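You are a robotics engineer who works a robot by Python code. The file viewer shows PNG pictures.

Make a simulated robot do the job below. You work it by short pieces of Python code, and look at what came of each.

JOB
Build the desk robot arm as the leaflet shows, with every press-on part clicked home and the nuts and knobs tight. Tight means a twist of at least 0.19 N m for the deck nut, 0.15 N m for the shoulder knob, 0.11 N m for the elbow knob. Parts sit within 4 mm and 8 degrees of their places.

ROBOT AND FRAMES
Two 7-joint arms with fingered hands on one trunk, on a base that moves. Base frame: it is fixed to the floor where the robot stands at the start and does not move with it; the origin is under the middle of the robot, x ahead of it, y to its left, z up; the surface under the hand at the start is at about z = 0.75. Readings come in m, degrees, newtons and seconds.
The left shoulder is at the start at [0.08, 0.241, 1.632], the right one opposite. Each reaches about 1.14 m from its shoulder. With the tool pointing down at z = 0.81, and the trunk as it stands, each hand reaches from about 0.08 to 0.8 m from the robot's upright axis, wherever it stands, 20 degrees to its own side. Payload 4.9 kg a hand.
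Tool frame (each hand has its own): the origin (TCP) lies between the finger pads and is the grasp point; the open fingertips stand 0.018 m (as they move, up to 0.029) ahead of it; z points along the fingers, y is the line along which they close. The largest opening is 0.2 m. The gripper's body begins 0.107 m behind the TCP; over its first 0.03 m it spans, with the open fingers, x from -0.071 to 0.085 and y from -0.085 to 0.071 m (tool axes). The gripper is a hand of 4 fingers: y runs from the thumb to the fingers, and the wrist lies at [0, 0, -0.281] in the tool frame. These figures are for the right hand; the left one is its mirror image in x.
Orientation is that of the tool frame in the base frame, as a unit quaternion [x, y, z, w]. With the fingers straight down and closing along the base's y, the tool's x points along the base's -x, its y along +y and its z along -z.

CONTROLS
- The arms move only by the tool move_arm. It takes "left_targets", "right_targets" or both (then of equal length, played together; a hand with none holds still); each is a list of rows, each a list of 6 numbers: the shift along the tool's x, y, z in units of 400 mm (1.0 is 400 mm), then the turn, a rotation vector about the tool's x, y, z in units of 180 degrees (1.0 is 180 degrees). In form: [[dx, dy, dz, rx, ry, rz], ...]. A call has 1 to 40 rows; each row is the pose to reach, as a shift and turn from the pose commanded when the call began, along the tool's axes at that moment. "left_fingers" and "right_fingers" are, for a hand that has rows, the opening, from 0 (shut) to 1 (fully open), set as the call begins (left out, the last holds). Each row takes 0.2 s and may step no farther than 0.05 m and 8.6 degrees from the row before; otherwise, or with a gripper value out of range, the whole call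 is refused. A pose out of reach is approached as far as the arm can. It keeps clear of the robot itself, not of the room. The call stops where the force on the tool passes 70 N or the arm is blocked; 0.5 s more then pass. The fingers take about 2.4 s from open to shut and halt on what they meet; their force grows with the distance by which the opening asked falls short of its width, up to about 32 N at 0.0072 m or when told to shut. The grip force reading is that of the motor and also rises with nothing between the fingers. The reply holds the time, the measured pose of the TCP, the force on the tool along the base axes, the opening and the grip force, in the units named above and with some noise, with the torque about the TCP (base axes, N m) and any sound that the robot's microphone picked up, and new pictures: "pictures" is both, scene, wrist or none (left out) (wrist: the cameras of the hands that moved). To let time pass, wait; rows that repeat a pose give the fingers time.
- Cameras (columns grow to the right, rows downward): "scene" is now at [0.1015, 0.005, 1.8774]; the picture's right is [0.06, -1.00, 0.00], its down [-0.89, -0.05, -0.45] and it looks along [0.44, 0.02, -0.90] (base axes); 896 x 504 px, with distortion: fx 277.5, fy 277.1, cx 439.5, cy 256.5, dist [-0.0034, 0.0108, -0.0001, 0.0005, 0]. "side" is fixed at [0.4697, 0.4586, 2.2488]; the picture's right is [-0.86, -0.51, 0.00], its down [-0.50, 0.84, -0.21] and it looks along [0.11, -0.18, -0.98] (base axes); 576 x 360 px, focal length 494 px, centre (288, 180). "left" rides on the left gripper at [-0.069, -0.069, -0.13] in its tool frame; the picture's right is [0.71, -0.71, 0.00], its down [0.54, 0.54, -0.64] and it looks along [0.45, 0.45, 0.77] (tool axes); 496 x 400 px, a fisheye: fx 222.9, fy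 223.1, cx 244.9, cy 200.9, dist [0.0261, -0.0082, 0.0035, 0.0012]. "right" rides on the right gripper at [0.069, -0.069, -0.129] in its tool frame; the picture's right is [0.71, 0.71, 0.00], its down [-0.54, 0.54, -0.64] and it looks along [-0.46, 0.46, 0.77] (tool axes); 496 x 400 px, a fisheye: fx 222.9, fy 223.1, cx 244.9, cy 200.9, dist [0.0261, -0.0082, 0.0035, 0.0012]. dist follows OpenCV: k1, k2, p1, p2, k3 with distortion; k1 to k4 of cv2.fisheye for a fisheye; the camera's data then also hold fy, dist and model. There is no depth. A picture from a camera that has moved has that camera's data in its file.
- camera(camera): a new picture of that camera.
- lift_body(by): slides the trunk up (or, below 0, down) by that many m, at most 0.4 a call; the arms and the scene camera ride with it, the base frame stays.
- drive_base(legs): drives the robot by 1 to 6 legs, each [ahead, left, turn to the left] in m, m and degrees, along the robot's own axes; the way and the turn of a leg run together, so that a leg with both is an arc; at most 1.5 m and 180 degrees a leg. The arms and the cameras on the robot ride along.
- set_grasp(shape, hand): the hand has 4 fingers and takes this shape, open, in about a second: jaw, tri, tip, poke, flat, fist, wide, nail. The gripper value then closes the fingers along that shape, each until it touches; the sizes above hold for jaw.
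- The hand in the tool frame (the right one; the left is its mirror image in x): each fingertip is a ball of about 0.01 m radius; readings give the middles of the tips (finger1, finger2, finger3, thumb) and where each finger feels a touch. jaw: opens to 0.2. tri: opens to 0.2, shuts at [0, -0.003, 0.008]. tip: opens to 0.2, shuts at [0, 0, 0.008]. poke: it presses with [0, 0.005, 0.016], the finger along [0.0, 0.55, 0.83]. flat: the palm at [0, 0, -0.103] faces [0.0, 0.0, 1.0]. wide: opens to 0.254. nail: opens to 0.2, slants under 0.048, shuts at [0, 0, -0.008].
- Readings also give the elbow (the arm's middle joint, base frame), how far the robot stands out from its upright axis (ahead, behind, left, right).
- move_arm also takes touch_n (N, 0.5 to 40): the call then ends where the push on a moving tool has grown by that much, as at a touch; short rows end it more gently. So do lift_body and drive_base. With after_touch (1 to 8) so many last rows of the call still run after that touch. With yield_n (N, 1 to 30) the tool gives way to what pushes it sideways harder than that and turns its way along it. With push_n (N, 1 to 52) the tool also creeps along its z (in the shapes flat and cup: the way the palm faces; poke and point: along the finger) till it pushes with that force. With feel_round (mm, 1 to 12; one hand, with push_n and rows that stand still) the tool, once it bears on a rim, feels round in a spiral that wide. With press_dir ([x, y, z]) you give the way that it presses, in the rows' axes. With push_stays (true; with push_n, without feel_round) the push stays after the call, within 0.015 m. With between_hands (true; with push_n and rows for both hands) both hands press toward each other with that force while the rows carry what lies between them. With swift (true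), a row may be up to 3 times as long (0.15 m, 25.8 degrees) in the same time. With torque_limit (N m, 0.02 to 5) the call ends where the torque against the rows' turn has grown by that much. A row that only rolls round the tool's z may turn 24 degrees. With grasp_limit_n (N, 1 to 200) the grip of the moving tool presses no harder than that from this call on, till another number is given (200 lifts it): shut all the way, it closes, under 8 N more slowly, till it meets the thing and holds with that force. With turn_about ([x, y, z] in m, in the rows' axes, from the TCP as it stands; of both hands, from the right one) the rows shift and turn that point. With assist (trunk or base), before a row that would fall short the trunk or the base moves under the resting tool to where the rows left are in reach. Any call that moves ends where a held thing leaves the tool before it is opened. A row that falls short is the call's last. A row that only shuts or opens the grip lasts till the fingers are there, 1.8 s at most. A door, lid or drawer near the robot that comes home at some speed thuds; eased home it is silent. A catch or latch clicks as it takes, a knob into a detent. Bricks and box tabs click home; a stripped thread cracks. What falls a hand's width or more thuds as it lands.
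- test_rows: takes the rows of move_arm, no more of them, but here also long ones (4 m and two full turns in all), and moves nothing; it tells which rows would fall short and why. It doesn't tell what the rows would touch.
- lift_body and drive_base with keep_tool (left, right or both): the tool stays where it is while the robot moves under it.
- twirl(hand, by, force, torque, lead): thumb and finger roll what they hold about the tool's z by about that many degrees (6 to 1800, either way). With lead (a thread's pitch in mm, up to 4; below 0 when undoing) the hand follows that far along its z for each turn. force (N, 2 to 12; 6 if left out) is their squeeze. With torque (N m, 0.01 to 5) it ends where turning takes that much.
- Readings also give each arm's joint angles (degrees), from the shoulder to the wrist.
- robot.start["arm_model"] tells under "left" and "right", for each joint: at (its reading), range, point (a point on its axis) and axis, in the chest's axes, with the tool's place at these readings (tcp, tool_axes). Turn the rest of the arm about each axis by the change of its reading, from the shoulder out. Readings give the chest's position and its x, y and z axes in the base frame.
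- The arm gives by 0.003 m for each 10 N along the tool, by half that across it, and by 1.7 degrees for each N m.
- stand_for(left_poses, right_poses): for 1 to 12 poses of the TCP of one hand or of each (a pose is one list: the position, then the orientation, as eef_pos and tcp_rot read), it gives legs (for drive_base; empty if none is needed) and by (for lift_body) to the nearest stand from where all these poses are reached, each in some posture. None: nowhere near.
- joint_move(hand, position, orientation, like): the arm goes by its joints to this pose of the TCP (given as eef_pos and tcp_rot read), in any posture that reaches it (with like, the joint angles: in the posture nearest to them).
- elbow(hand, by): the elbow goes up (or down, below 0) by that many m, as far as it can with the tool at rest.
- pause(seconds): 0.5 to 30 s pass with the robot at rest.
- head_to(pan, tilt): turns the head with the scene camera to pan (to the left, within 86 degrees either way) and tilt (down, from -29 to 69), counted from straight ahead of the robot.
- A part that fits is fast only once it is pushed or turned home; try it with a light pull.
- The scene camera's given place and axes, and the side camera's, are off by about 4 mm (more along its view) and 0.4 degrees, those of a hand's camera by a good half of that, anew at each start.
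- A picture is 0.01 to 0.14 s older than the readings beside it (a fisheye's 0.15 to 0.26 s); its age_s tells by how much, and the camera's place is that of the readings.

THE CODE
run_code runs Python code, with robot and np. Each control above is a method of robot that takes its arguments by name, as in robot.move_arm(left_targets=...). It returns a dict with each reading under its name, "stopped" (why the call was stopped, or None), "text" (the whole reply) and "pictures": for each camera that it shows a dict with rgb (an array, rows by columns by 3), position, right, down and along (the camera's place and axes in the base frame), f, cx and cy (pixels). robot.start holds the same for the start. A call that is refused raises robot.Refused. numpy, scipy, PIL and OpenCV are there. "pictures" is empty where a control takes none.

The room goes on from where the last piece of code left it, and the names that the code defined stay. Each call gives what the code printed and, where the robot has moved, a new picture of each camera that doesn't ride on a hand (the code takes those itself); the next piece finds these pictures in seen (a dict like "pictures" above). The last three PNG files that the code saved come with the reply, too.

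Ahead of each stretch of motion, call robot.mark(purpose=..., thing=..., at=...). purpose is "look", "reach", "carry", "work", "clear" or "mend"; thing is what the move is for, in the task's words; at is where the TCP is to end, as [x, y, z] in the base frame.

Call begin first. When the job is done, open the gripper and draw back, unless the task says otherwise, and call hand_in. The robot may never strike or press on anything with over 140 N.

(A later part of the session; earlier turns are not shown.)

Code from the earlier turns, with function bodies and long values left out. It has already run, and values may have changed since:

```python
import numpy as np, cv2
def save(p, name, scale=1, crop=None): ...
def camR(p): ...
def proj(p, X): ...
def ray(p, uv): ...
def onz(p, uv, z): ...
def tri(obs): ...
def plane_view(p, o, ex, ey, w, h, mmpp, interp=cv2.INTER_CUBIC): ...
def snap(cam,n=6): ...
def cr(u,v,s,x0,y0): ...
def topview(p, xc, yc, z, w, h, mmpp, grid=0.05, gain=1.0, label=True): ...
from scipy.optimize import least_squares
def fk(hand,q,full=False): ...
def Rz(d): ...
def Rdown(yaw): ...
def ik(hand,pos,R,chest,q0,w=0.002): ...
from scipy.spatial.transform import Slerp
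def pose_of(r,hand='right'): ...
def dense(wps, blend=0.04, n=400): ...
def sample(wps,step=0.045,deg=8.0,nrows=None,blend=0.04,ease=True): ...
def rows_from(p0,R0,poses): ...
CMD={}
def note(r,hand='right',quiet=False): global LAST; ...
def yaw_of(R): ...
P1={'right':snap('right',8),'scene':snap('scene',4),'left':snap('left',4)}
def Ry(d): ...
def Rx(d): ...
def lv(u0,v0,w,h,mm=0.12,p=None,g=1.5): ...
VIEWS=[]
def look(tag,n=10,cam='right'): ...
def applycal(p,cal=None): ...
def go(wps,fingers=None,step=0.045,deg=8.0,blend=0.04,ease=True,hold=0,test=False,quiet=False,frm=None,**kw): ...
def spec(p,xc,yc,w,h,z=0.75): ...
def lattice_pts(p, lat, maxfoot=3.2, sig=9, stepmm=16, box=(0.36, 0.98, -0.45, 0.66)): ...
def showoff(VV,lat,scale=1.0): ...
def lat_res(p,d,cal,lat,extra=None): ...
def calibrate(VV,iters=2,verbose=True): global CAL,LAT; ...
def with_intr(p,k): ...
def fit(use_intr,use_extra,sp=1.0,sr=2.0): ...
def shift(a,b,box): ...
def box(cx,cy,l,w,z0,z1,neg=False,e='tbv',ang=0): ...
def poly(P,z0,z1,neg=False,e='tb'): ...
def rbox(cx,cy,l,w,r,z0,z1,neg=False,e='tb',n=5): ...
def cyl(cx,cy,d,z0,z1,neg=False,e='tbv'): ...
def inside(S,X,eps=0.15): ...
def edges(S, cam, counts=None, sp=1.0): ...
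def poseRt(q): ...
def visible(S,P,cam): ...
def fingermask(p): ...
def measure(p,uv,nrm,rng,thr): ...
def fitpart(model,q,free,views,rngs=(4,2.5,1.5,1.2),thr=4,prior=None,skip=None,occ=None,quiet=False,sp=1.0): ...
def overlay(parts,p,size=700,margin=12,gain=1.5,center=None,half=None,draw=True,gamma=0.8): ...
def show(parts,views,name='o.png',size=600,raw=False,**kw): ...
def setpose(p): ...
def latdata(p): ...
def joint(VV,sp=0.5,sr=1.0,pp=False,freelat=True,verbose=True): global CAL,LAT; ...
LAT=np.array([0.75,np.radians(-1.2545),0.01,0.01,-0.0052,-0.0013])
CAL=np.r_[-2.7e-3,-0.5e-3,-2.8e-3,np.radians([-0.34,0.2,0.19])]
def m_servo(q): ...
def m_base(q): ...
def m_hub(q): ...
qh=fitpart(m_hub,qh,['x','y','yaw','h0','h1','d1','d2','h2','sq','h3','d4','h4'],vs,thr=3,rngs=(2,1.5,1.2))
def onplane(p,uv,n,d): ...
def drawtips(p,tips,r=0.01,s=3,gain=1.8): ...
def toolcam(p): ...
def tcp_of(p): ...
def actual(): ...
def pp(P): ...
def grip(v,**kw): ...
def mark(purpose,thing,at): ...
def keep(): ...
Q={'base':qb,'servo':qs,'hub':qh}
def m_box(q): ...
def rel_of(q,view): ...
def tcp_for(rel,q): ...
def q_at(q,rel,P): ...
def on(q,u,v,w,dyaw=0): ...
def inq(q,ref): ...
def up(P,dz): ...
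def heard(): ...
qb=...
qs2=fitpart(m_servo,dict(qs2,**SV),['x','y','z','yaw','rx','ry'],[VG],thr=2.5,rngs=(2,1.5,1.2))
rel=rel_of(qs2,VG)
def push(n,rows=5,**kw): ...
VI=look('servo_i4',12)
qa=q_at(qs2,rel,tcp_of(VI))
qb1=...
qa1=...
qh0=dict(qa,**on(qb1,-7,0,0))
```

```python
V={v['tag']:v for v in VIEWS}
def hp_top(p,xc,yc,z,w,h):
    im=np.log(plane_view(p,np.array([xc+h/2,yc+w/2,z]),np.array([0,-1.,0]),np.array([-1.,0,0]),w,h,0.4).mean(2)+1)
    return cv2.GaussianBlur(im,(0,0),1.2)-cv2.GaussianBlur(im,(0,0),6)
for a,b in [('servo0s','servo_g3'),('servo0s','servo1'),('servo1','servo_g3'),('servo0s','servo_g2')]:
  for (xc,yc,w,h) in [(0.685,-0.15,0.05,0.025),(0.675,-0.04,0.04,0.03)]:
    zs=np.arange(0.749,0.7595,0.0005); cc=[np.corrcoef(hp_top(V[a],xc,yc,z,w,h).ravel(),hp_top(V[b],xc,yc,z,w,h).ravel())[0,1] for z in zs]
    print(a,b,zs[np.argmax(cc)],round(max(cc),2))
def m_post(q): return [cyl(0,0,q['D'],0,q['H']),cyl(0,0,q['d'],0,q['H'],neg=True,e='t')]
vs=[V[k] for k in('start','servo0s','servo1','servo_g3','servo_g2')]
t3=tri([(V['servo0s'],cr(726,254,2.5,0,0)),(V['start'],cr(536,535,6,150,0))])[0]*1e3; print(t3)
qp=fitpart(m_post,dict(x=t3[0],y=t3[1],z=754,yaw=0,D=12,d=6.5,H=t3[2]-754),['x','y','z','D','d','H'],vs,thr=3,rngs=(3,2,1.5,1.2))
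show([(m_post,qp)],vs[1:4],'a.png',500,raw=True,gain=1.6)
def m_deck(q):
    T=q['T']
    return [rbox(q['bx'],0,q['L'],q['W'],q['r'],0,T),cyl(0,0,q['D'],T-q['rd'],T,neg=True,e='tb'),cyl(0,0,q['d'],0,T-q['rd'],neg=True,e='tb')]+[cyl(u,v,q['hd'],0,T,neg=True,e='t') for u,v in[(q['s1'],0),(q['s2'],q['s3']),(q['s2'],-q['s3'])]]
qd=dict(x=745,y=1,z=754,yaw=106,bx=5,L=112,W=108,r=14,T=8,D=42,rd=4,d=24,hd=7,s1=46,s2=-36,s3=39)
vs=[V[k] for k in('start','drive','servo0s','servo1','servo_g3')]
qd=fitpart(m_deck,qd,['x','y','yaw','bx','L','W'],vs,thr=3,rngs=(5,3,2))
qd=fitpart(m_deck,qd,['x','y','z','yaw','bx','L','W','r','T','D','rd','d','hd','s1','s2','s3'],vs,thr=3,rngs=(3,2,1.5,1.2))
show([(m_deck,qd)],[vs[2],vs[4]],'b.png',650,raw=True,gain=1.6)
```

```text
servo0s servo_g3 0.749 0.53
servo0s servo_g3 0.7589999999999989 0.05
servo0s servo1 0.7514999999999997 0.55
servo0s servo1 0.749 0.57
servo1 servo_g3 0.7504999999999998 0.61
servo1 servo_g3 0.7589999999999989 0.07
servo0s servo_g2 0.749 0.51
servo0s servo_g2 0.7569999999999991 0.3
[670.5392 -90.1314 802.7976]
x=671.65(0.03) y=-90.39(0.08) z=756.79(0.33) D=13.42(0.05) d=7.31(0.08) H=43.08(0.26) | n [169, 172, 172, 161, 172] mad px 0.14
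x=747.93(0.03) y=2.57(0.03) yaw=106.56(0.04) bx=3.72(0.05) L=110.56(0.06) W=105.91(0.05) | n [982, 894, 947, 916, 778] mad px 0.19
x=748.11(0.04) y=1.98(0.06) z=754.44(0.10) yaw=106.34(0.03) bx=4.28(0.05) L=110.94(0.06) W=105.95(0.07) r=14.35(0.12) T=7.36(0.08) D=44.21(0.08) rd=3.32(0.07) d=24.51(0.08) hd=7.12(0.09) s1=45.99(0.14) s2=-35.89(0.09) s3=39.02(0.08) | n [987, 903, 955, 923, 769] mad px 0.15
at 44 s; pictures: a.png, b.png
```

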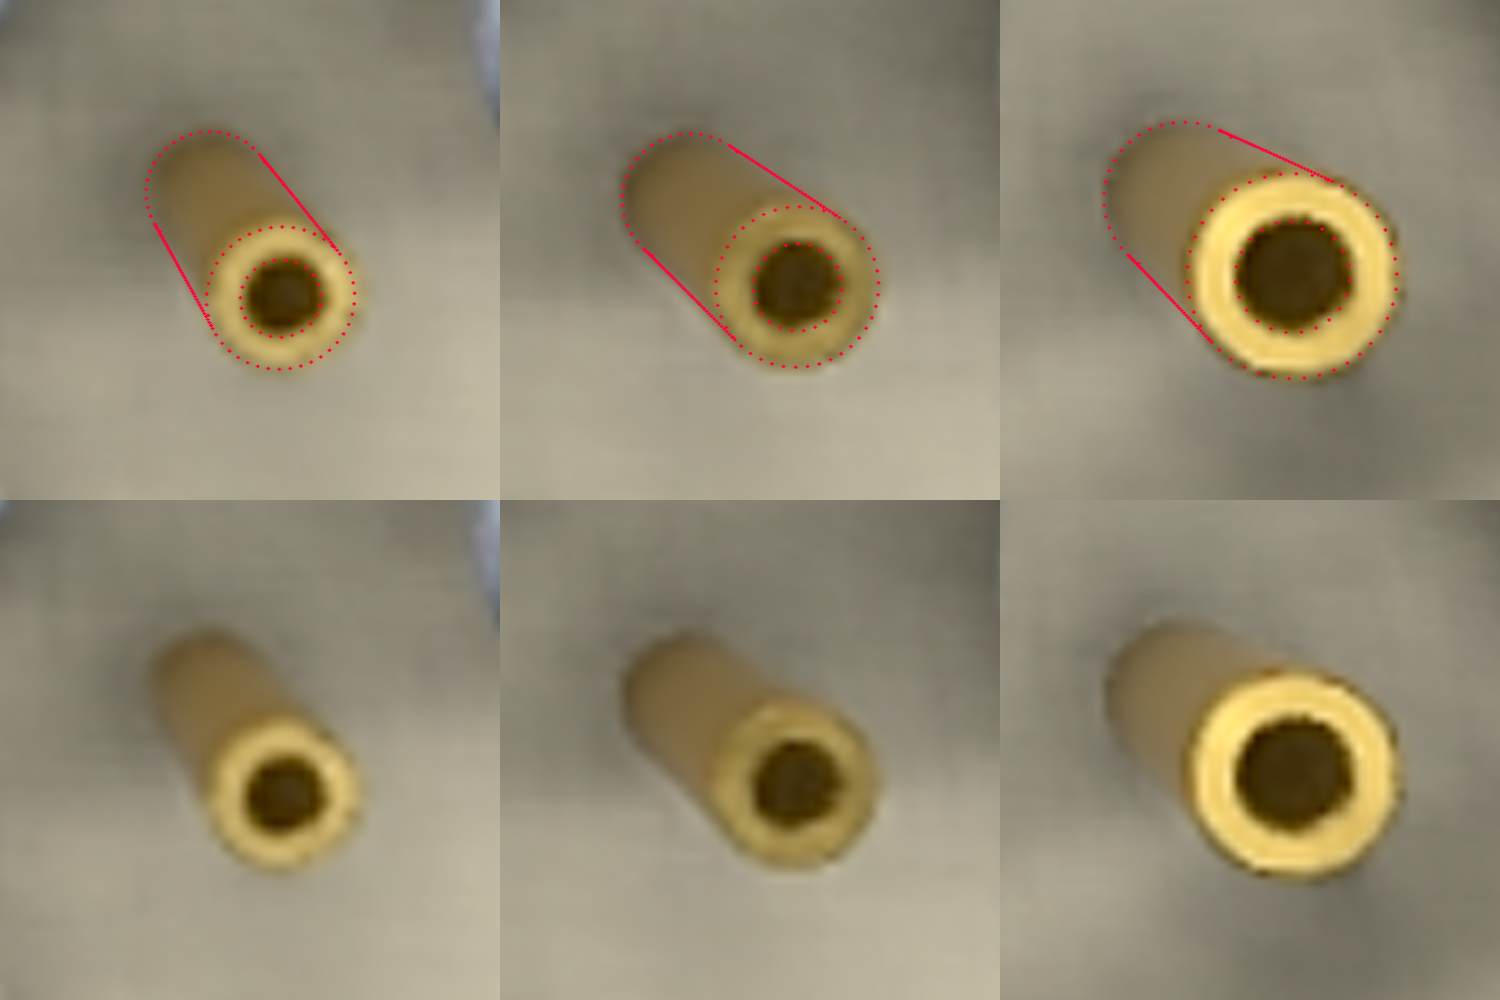

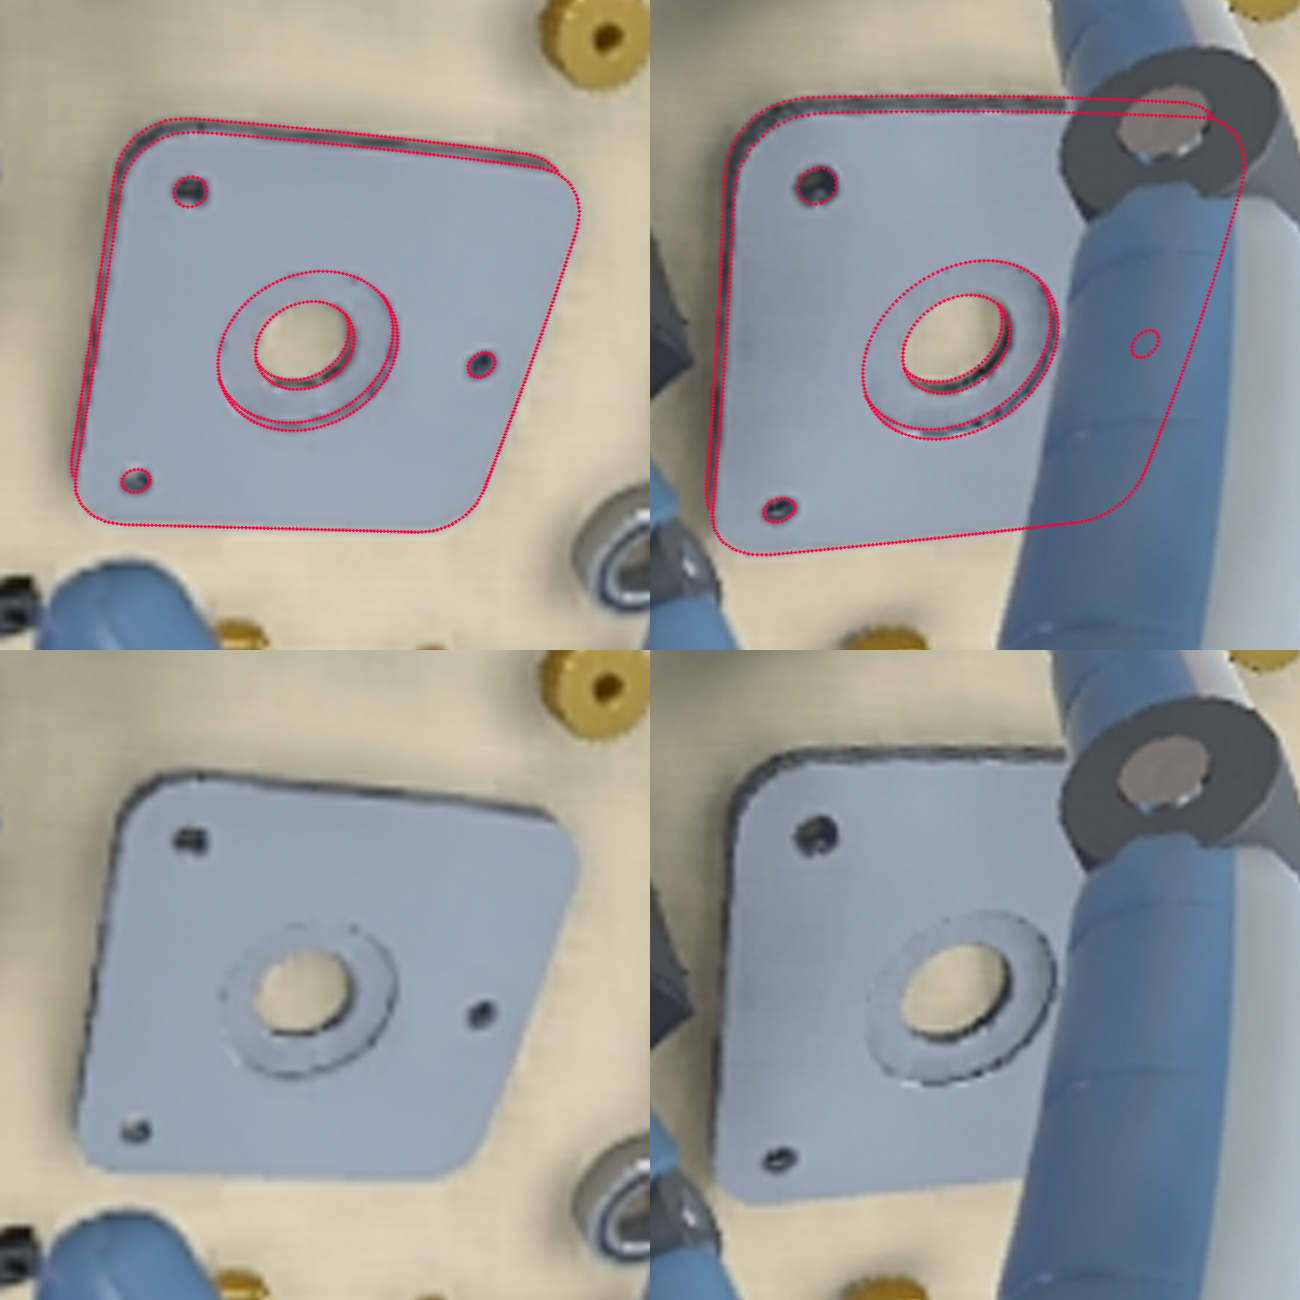

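```python
Q['deck']=qd; Q['post']=qp
P=actual()
go([up(P,0.0135)],frm=P,step=0.004,ease=False,hold=1); heard(); pp(actual())
```

```text
t 44.9 stop: None pos [0.5883 0.4347 0.7992] yaw 82.30 tilt 0.26 F [0.2, 2.1, 2.9] M [0.01, -0.02, 0.06] open 0.0376 grip 31.9
    right_touch : [None, [-0.0016, 0.0212, 0.0063], None, [0.0002, -0.0191, 0.0069]]
    right joints allow a turn about the tool's z of : [300.0, -80.0]
[]
pos [587.0196 436.2098 799.4738] yaw 82.20 z axis deg [ 0.1515 -0.1243]
at 45 s; pictures: scene, side
```

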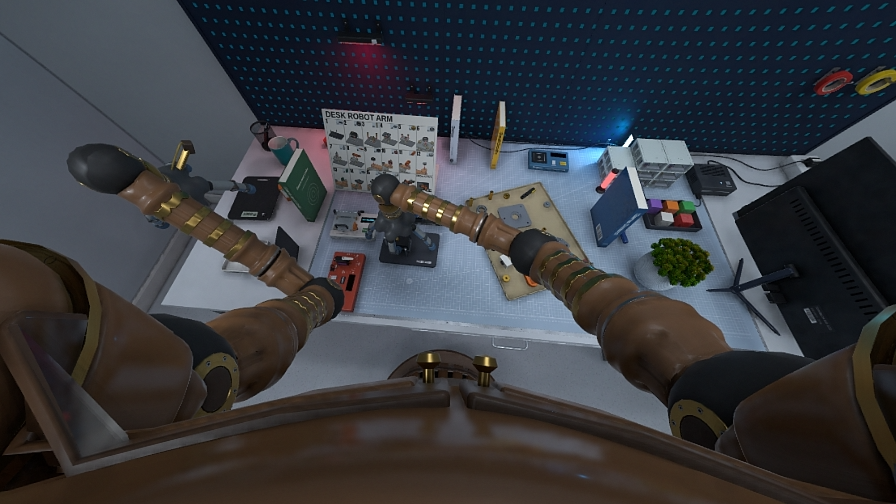

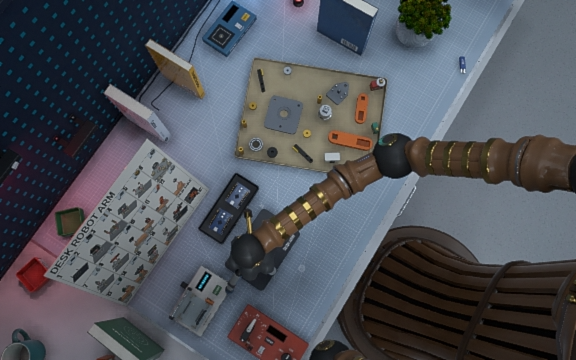

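```python
P=actual()
go([up(P,0.0045)],frm=P,step=0.003,ease=False,hold=2); heard(); pp(actual())
```

```text
t 45.8 stop: None pos [0.5868 0.4334 0.8017] yaw 82.13 tilt 0.16 F [0.7, 2.4, -1.5] M [0.05, 0.02, 0.04] open 0.0372 grip 32.3
    left_mean force : [-0.14, 0.0, 0.17]
    right_mean force : [0.9, 2.37, -1.9]
    right_touch : [None, [-0.0008, 0.0215, 0.0078], None, [0.0005, -0.0191, 0.0072]]
    right joints allow a turn about the tool's z of : [300.0, -80.0]
[]
pos [587.4915 433.2803 799.8   ] yaw 82.32 z axis deg [ 0.1213 -0.1279]
at 46 s; pictures: scene, side
```

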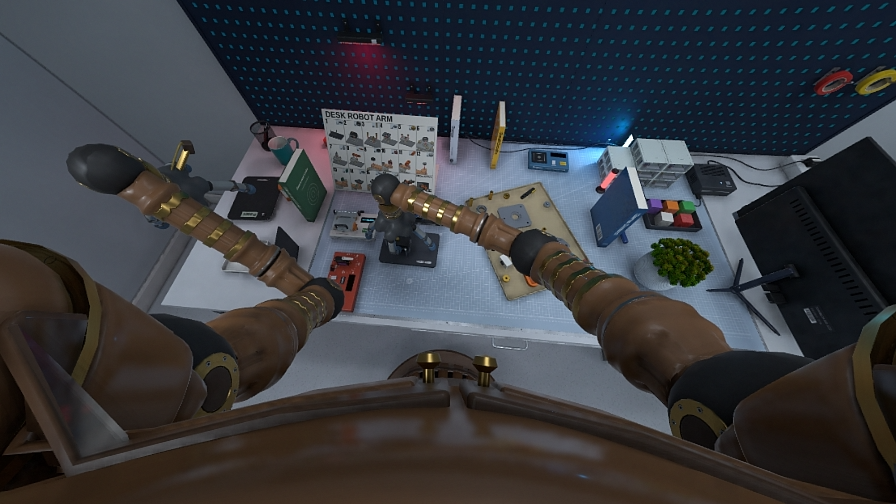

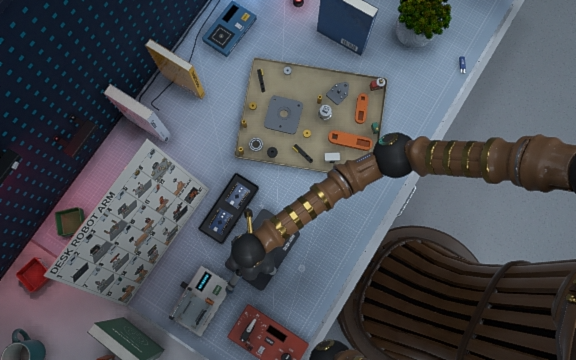

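```python
src12 = r'''
def locate(p,parts,rngs=(2.5,1.5,1.2),thr=2.5,sp=0.8,sr=1.0,occ=None,mat=True,quiet=False,skip=None):
    # correct the view's camera pose from the mat's grid and from parts whose places are known
    p.setdefault('extra',np.zeros(6)); setpose(p)
    if mat and 'ld' not in p: p['ld']=latdata(p)
    k_=1 if p.get('static',True) else 2.5
    for rng in rngs:
        ob=[]
        for pi,(model,q) in enumerate(parts):
            R,t=poseRt(q); S=model(q); cam=R.T@(p['position']*1e3-t); P,T,ids,cn=edges(S,cam); ok=visible(S,P,cam)
            W=(P@R.T+t)/1e3; uv=proj(p,W); tg=proj(p,W+T@R.T*1e-4)-uv; ln=np.linalg.norm(tg,axis=1); tg/=ln[:,None]+1e-12; nr=np.c_[tg[:,1],-tg[:,0]]
            ok&=(uv[:,0]>3)&(uv[:,0]<492)&(uv[:,1]>3)&(uv[:,1]<280)&(np.hypot(uv[:,0]-p['cx'],uv[:,1]-p['cy'])<252)
            iu=np.clip(np.round(uv).astype(int),0,[495,399]); ok&=~fingermask(p)[iu[:,1],iu[:,0]]
            if 'xm' in p: ok&=~p['xm'][iu[:,1],iu[:,0]]
            if skip: ok&=np.array([not skip(pi,i_) for i_ in ids])
            for om,oq in (occ or [])+[x for j,x in enumerate(parts) if j!=pi]:
                if ok.any(): Ro,to=poseRt(oq); ok[ok]=visible(om(oq),(W[ok]*1e3-to)@Ro,Ro.T@(p['position']*1e3-to))
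            if ok.sum()==0: continue
            off,g=measure(p,uv[ok],nr[ok],rng,thr); k=np.where(ok)[0][g>0]
            ob.append((W[k],uv[k]+off[g>0,None]*nr[k],nr[k],np.minimum(g[g>0]/14,1)*np.sqrt(np.minimum(ln[k]*10,1))))
        rob=lambda r:np.sign(r)*np.sqrt(np.log1p(r*r))
        def f(x):
            q=dict(p); q['extra']=x*1e-3; setpose(q)
            r=[rob(((proj(q,W)-u)*nr).sum(1)*w/0.35)*0.4 for W,u,nr,w in ob]
            if mat and len(p['ld'])>20: r.append(rob(lat_res(p,p['ld'],CAL,LAT,x*1e-3)/(0.08+0.08*p['ld'][:,5]))*0.4)
            return np.concatenate(r+[x[:3]/sp/k_,x[3:]/sr/k_])
        s=least_squares(f,p['extra']*1e3,max_nfev=20); p['extra']=s.x*1e-3; setpose(p)
    if not quiet: print('locate',p['tag'],np.round(s.x,2),'sd',np.round(np.sqrt(np.diag(np.linalg.inv(s.jac.T@s.jac))),2),'n',[len(o[0]) for o in ob],len(p.get('ld',[])))
    return p
def finger_links(r,z=0.008):
    # (radial, z) of tip, DIP, PIP and knuckle for a tip at radius r
    rr=[0.008,0.027,0.052,0.11,0.146]
    dip=(r+np.interp(r,rr,[0.019,0.016,0.0117,-0.003,-0.0155]), z+np.interp(r,rr,[-0.021,-0.023,-0.0256,-0.027,-0.022]))
    pip=(r+np.interp(r,rr,[0.050,0.043,0.033,-0.0165,-0.043]), z+np.interp(r,rr,[-0.046,-0.052,-0.059,-0.064,-0.052]))
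    return np.array([(r,z),dip,pip,(0.05,-0.115)])
def hand_spheres(opening,shape='tip',sq=0.0):
    out=[]; r=opening/2+0.01
    for k,(dx,dy) in enumerate([(1,0),(0,1),(-1,0),(0,-1)]):
        if shape in('tip','nail') and k in(0,2): L=finger_links(0.146-0.031*sq,-0.013+0.019*min(1,sq*1.25))
        else: L=finger_links(r)
        for i in range(3):
            for t in np.linspace(0,1,7,endpoint=False):
                a=L[i]*(1-t)+L[i+1]*t; out.append([dx*a[0],dy*a[0],a[1],0.0105 if (i==0 and t==0) else (0.012 if i==0 else 0.014),k])
    return np.array(out)
def sdist(model,q,X):
    R,t=poseRt(q); Y=(X-t)@R; best=np.full(len(X),1e9)
    for s in model(q):
        if s['neg']: continue
        if s['t']=='cyl': d=np.hypot(*(Y[:,:2]-s['c']).T)-s['r']
        else: d=-np.array([cv2.pointPolygonTest(s['P'].astype(np.float32),(float(a),float(b)),True) for a,b in Y[:,:2]])
        dz=np.maximum(s['z'][0]-Y[:,2],Y[:,2]-s['z'][1]); best=np.minimum(best,np.where((d<0)&(dz<0),np.maximum(d,dz),np.hypot(np.maximum(d,0),np.maximum(dz,0))))
    return best
OBS={}
def clearance(P,opening,shape='tip',sqs=(0,0.5,1),ignore=(),top=3):
    res={}
    for sq in sqs:
        H=hand_spheres(opening,shape,sq); X=(H[:,:3]@P[1].T+P[0])*1e3
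        for n,(m,q) in OBS.items():
            if n in ignore or np.hypot(q['x']-P[0][0]*1e3,q['y']-P[0][1]*1e3)>q.get('reach',330): continue
            d=sdist(m,q,X)-H[:,3]*1e3; i=d.argmin()
            if n not in res or d[i]<res[n][0]: res[n]=(round(float(d[i]),1),int(H[i,4])+1)
    return sorted(res.items(),key=lambda kv:kv[1][0])[:top]
def m_box(q): return [box(0,0,q['L'],q['W'],0,q['H'])]
def m_cyl(q): return [cyl(0,0,q['D'],0,q['H'])]
'''
open('lib.py','a').write(src12); exec(src12)
P=actual()
mark('clear','base servo',P[0]+[0,0,0.075])
go([up(P,-0.0015)],frm=P,ease=False,fingers=0.3,hold=2); print(LAST['right_fingertips'])
if LAST['stopped'] is None and LAST['right_opening']>0.052:
    go([up(P,0.078)],step=0.03,hold=1)
VR=look('servo_done',10); locate(VR,[(m_base,qb)],occ=[(m_servo,dict(qs2,**on(qb,-7,0,0)))])
qsv=fitpart(m_servo,dict(qs2,**on(qb,-7,0,1)),['x','y','z','yaw'],[VR],thr=2,rngs=(2,1.5,1.2,1.0),occ=[(m_base,qb)],skip=lambda vi,i:i[:2]==(0,'b')); print(inq(qsv,qb))
save(np.hstack([overlay([(m_base,qb),(m_servo,qsv)],VR,750,center=(250,140),half=70,gain=2.2,draw=d) for d in (1,0)]),'a.png')
```

```text
t 46.9 stop: None pos [0.5864 0.4346 0.7985] yaw 82.13 tilt 0.26 F [0.5, 0.9, -0.4] M [0.03, 0.0, -0.01] open 0.0576 grip 0.2
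    left_mean force : [-0.08, 0.13, 0.07]
    right_mean force : [0.37, 0.63, 0.65]
    right joints allow a turn about the tool's z of : [300.0, -80.0]
[[0.1303, -0.0004, -0.0009], [-0.0002, 0.0387, 0.0075], [-0.1301, -0.0004, -0.0004], [0.0006, -0.0377, 0.0074]]
t 48.1 stop: None pos [0.5874 0.4345 0.881 ] yaw 82.13 tilt 0.11 F [-0.5, 0.2, -0.6] M [0.0, 0.0, 0.02] open 0.0598 grip 0.2
    right joints allow a turn about the tool's z of : [310.0, -80.0]
locate servo_done [-0.69 -1.78 -1.47  0.44 -2.08 -0.41] sd [0.13 0.16 0.09 0.57 0.37 0.24] n [1156] 398
x=583.69(0.12) y=437.13(0.14) z=756.21(0.39) yaw=85.96(0.15) | n [272] mad px 0.16
[-4.8939  2.4784 -3.918  -0.9624]
at 48 s; pictures: scene, side, a.png
```

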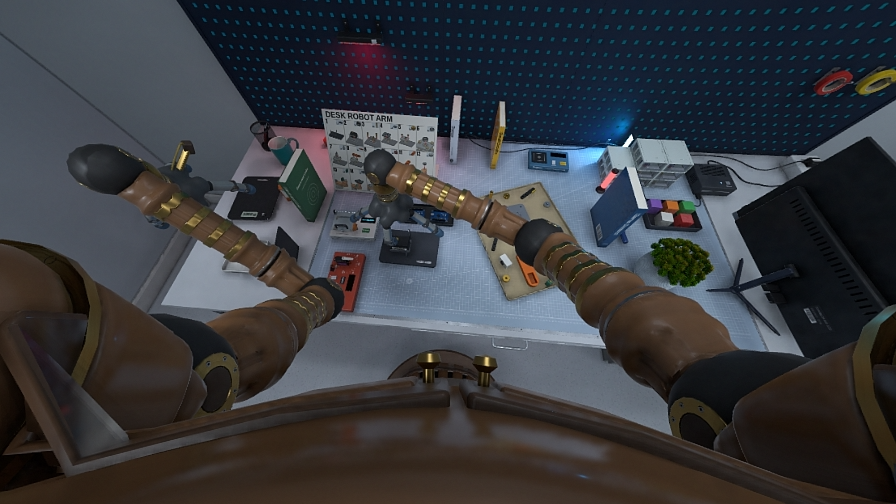

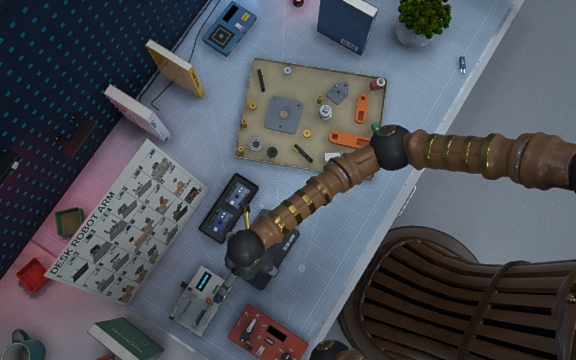

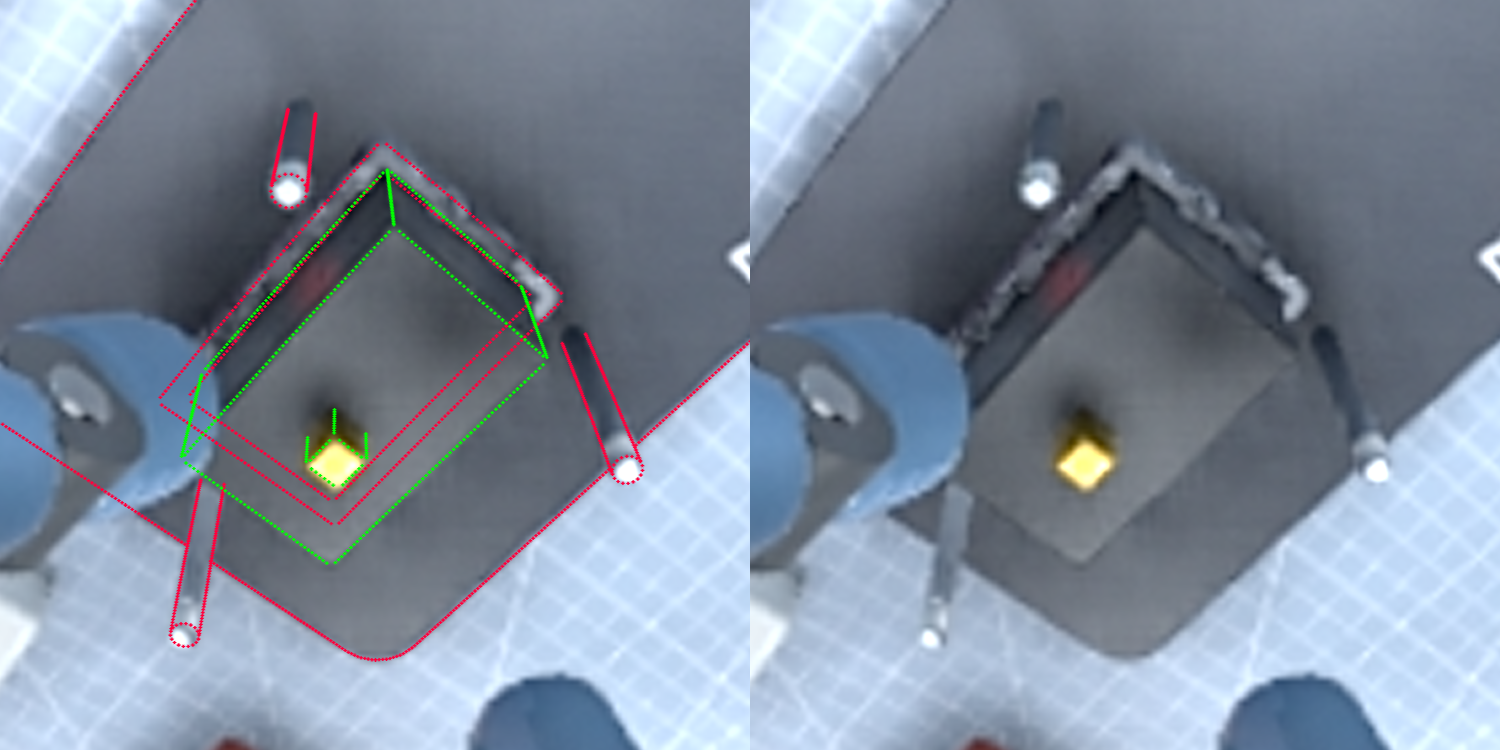

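```python
qsv=fitpart(m_servo,dict(qs2,**on(qb,-7,0,1)),['z'],[VR],thr=2,rngs=(2,1.5,1.2,1.0),occ=[(m_base,qb)],skip=lambda vi,i:i[:2]==(0,'b')); print('top above plate',inq(qsv,qb)[2]+42)
V={v['tag']:v for v in VIEWS}
S0,S1,S2,S3=V['start'],V['drive'],V['servo0s'],V['servo1']
def init(uv6,z): X=onz(S0,cr(*uv6,6,150,0),z/1e3)*1e3; return dict(x=X[0],y=X[1],z=754,yaw=0)
Q['postA']=fitpart(m_post,dict(qp,z=754,H=46),['x','y','H','D'],[S0,S2,S3,V['servo_g3']],thr=3,rngs=(2,1.5,1.2))
for n,uv in [('postB',(592,1172)),('postC',(792,1225))]:
    Q[n]=fitpart(m_post,dict(init(uv,800),D=13.4,d=7.3,H=46),['x','y'],[S0,S1,S2,S3],thr=3,rngs=(3,2,1.5,1.2))
def m_nut(q): return [cyl(0,0,q['D'],0,q['H']),cyl(0,0,q['d'],0,q['H'],neg=True,e='t')]
for n,uv,D in [('nutA',(816,707),24),('nutB',(455,1047),24),('knobS',(867,1000),32),('knobE',(186,737),24)]:
    Q[n]=fitpart(m_nut,dict(init(uv,765),D=D,d=6,H=11),['x','y','D','H','d'],[S0,S1,S2,S3,V['servo_g3']],thr=3,rngs=(3,2,1.5,1.2))
def m_brg(q): return [cyl(0,0,q['D'],0,q['H']),cyl(0,0,q['d'],0,q['H'],neg=True,e='tb')]
Q['brg']=fitpart(m_brg,dict(init((765,1086),766),D=42,d=24,H=12),['x','y','D','H','d'],[S0,S1,S2],thr=3,rngs=(3,2,1.5,1.2))
ims=[overlay([(m_post,Q['postB'])],S1,400),overlay([(m_post,Q['postC'])],S1,400),overlay([(m_brg,Q['brg'])],S1,400),overlay([(m_brg,Q['brg'])],S0,400)]
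ims2=[overlay([(m_nut,Q['nutA'])],V['servo_g3'],400),overlay([(m_nut,Q['nutB'])],V['servo_g3'],400),overlay([(m_nut,Q['knobS'])],V['servo_g3'],400),overlay([(m_nut,Q['knobE'])],S3,400)]
save(np.vstack([np.hstack(ims),np.hstack(ims2)]),'a.png')
```

```text
z=761.32(0.14) | n [277] mad px 0.18
top above plate 43.186794530163525
x=671.79(0.04) y=-90.01(0.07) H=44.35(0.30) D=13.24(0.07) | n [170, 172, 172, 162] mad px 0.15
x=833.84(0.09) y=99.14(0.10) | n [164, 164, 170, 162] mad px 0.13
x=795.17(0.17) y=179.16(0.15) | n [168, 161] mad px 0.14
x=650.81(0.04) y=24.43(0.09) D=24.42(0.06) H=13.41(0.12) d=6.41(0.12) | n [162, 160, 147, 153, 146] mad px 0.17
x=845.50(0.15) y=33.09(0.11) D=24.26(0.13) H=12.36(0.17) d=5.37(0.33) | n [156, 156, 58, 148] mad px 0.17
x=712.96(0.07) y=131.34(0.10) D=33.09(0.10) H=13.78(0.09) d=7.83(0.26) | n [201, 201, 68, 198] mad px 0.16
x=811.92(0.14) y=-126.64(0.06) D=25.24(0.11) H=12.07(0.20) d=5.75(0.20) | n [158, 159, 151, 150, 87] mad px 0.16
x=769.22(0.08) y=135.07(0.10) D=39.87(0.14) H=10.41(0.17) d=26.34(0.19) | n [325, 328, 257] mad px 0.14
at 48 s; pictures: a.png
```

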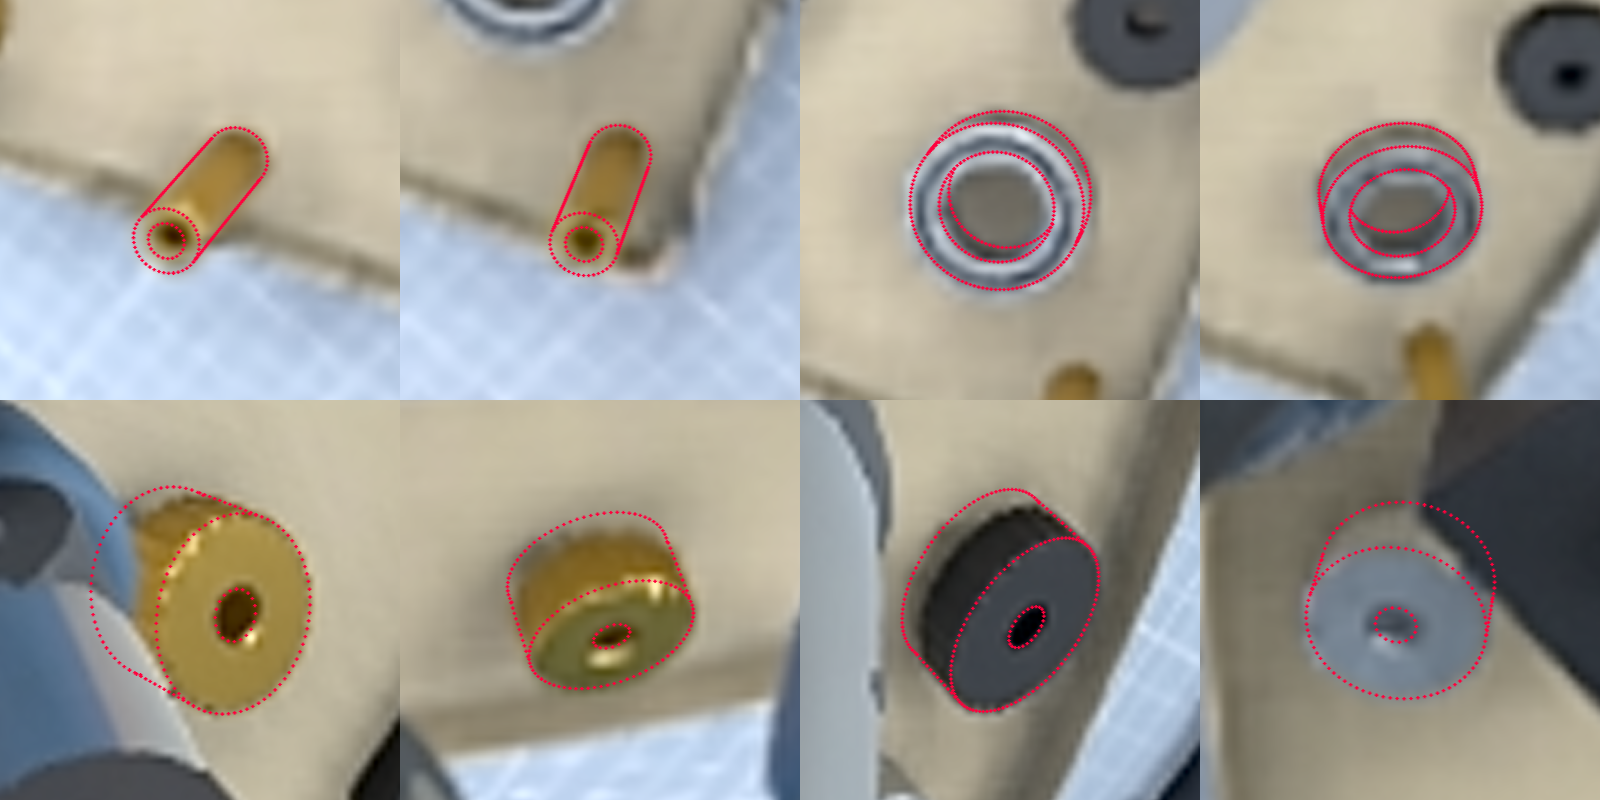

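```python
Q['servo']=qsv; Q['hub']=qh=fitpart(m_hub,dict(qh,z=754),['x','y','yaw','h0','h1','d1','d2','h2','sq','h3','d4','h4'],[S0,S2,S3],thr=3,rngs=(2,1.5,1.2))
def B(x,y,L,W,top,yaw=0): return (m_box,dict(x=x,y=y,z=750,yaw=yaw,L=L,W=W,H=top-750))
OBS.update(hub=(m_hub,Q['hub']),postA=(m_post,Q['postA']),postB=(m_post,Q['postB']),postC=(m_post,Q['postC']),base=(m_base,qb),servo=(m_servo,qsv),deck=(m_deck,Q['deck']),
  brg=(m_brg,Q['brg']),nutA=(m_nut,Q['nutA']),nutB=(m_nut,Q['nutB']),knobS=(m_nut,Q['knobS']),knobE=(m_nut,Q['knobE']),
  red=B(535,-222,40,40,815),cam=B(545,52,48,30,790,30),green=B(476,-102,34,20,790,130),long=B(520,-25,145,42,772,15),short=B(541,-138,102,36,770,110),gplate=B(632,-150,60,80,775),
  boards=B(735,348,92,214,774),grey=B(660,625,112,178,778),flash=B(636,572,22,32,783),clamp=B(660,640,80,70,825),redbox=B(440,612,205,112,778),lever=B(497,622,26,84,820),
  leaf1=B(940,535,230,430,770),leaf2=B(950,535,225,430,795),leaf3=B(960,535,210,430,820),leaf4=B(975,535,200,430,860),leaf5=B(990,535,170,430,910),leaf6=B(1010,535,140,430,1010),
  bluebook=B(715,-335,180,50,990,-20),yellowbook=B(1075,75,150,30,960),pinkbook=B(1090,258,150,40,960),plant=B(545,-470,170,170,930))
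for n in('leaf1','leaf2','leaf3','leaf4','leaf5','leaf6'): OBS[n][1]['reach']=600
print(onz(P1['scene'],(586,268),0.75),onz(P1['scene'],(570,240),0.75),tri([(S2,cr(299,56,2.5,0,0)),(V['servo_g3'],cr(0,0,2.5,0,0))])[1])
print('blue book foot',onz(S2,cr(299,56,2.5,0,0),0.75),onz(V['servo_g2'],cr(178,368,2.5,0,0),0.75))
qc=Q['postC']; G=(np.array([qc['x'],qc['y'],801])/1e3,Rdown(85))
print(clearance(G,0.06,sqs=(0,)),clearance(G,0.012,sqs=(0.5,1),ignore=['postC']))
P=tcp_of(VR); wp=[up(G,0.085),G]
t=go(wp,test=True,frm=P,blend=0.05)
```

```text
x=634.18(0.02) y=-57.74(0.07) yaw=3.10(0.29) h0=23.68(0.26) h1=0.53(0.22) d1=41.38(0.07) d2=35.96(0.05) h2=25.45(0.16) sq=15.94(0.05) h3=15.23(0.14) d4=5.75(0.09) h4=10.85(0.20) | n [555, 545, 543] mad px 0.14
[ 0.6425 -0.3634  0.75  ] [ 0.7834 -0.3141  0.75  ] [0.0022638022107304085, 0.002263802210730425]
blue book foot [ 0.6351 -0.2977  0.75  ] [ 0.8036 -0.3011  0.75  ]
[('postC', (22.8, 2)), ('leaf2', (24.7, 3)), ('brg', (30.7, 2))] [('boards', (21.5, 3)), ('deck', (22.7, 1)), ('leaf2', (23.1, 3))]
10 rows: every row is in reach
right fingertips at the last pose, as now bent (base frame): [[0.783, 0.035, 0.815], [0.756, 0.184, 0.793], [0.808, 0.326, 0.815], [0.835, 0.178, 0.793]]
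at 48 s; pictures: scene, side
```

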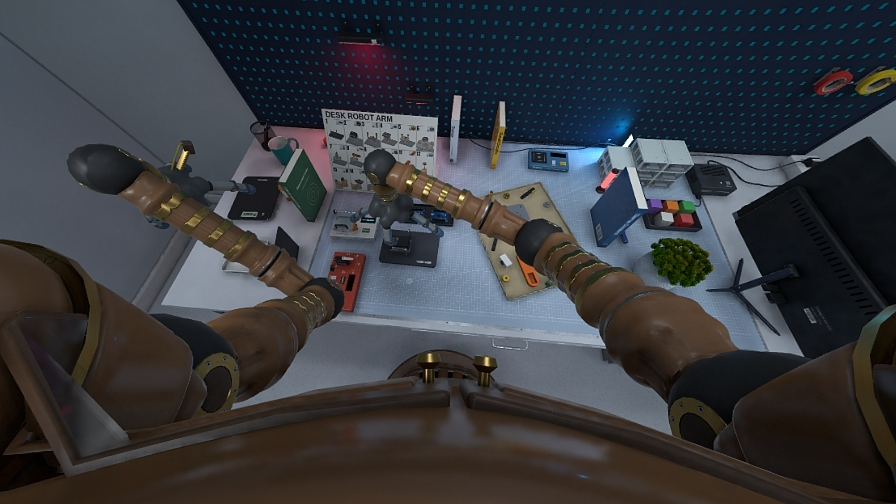

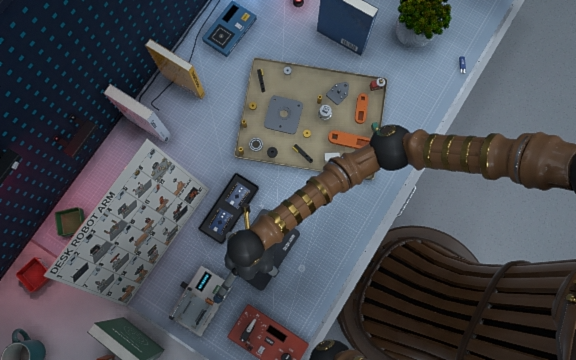

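```python
src13 = r'''
def profile(wps,blend=0.04,head=(0.012,0.028),tail=(0.030,0.020,0.012,0.006,0.0015,0.0001),vmax=0.046):
    X,Rs=dense(wps,blend,800)
    d=np.maximum(np.linalg.norm(np.diff(X,axis=0),axis=1),(Rs[1:]*Rs[:-1].inv()).magnitude()*0.32)+1e-12
    c=np.r_[0,np.cumsum(d)]; L=c[-1]
    for N in range(1,60):
        w=np.array([min(vmax,head[i] if i<len(head) else 1,tail[len(tail)-(N-i)] if N-i<=len(tail) else 1) for i in range(N)])
        if w.sum()>=L: break
    u=np.clip(np.cumsum(w)/w.sum()*L,0,L); sl=Slerp(c,Rs)
    return list(zip(np.stack([np.interp(u,c,X[:,k]) for k in range(3)],-1),sl(u).as_matrix()))
def fly(wps,frm,fingers=None,test=True,blend=0.04,head=(0.012,0.028),tail=(0.030,0.020,0.012,0.006,0.0015,0.0001),vmax=0.046,dry=False,**kw):
    poses=profile([frm]+[(np.array(p,float),R) for p,R in wps],blend,head,tail,vmax); rows=rows_from(frm[0],frm[1],poses)
    if test or dry:
        t=robot.test_rows(right_targets=rows)['text']
        if dry: print(len(rows),t); return poses
        if not t.startswith('every row'): raise RuntimeError(t)
    if fingers is not None: kw['right_fingers']=float(fingers)
    r=robot.move_arm(right_targets=rows,**kw); note(r)
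    CMD['right']=poses[-1] if r['stopped'] is None else actual()
    if r['stopped'] is not None: raise RuntimeError('stopped: '+r['stopped'])
    return r
def free_ok(lim=3.0):
    t=LAST.get('right_touch'); assert (t is None or all(x is None for x in t)) and np.linalg.norm(LAST['right_force'])<lim, 'unexpected contact'
def tool_of(q,view):
    r=rel_of(q,view); print('in hand mm',r[0]*1e3,'axis',np.degrees(r[1][:2,2]),'yaw rel %.2f'%((q['yaw']-yaw_of(tcp_of(view)[1])+180)%360-180)); return r
'''
open('lib.py','a').write(src13); exec(src13)
mark('reach','post',G[0])
fly(wp,P,blend=0.04); free_ok()
v=look('postC0',10); locate(v,[(m_deck,Q['deck'])]); pp(tcp_of(v)); pp(G)
qc=fitpart(m_post,dict(Q['postC'],H=45,D=13.3),['x','y'],[v],thr=3,rngs=(4,3,2,1.5)); rel=tool_of(qc,v)
fitpart(m_post,qc,['x','y','z','H','D','d'],[v,S1,S0],thr=3,rngs=(2,1.5,1.2))
save(v['rgb']*1.3,'r.png',2.5); show([(m_post,qc)],[v],'a.png',500,raw=True)
```

```text
t 51.4 stop: None pos [0.7964 0.1815 0.7999] yaw 84.89 tilt 0.16 F [-0.7, 0.8, -0.1] M [-0.05, -0.02, -0.03] open 0.0598 grip 0.1
    right joints allow a turn about the tool's z of : [330.0, -30.0]
locate postC0 [-0.78 -1.65  0.44  0.36  0.96  0.26] sd [0.11 0.14 0.08 0.53 0.49 0.36] n [496] 210
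pos [795.7843 179.9398 801.2483] yaw 84.97 z axis deg [-0.2198  0.121 ]
pos [795.1734 179.1559 801.    ] yaw 85.00 z axis deg [0. 0.]
x=796.05(0.05) y=178.73(0.05) | n [173] mad px 0.21
in hand mm [ 1.2627 -0.5549 47.2443] axis [-0.1013  0.2296] yaw rel -84.97
x=795.57(0.07) y=179.25(0.08) z=754.25(0.26) H=43.70(0.23) D=13.30(0.08) d=7.17(0.13) | n [170, 159, 172] mad px 0.14
at 51 s; pictures: scene, side, r.png, a.png
```

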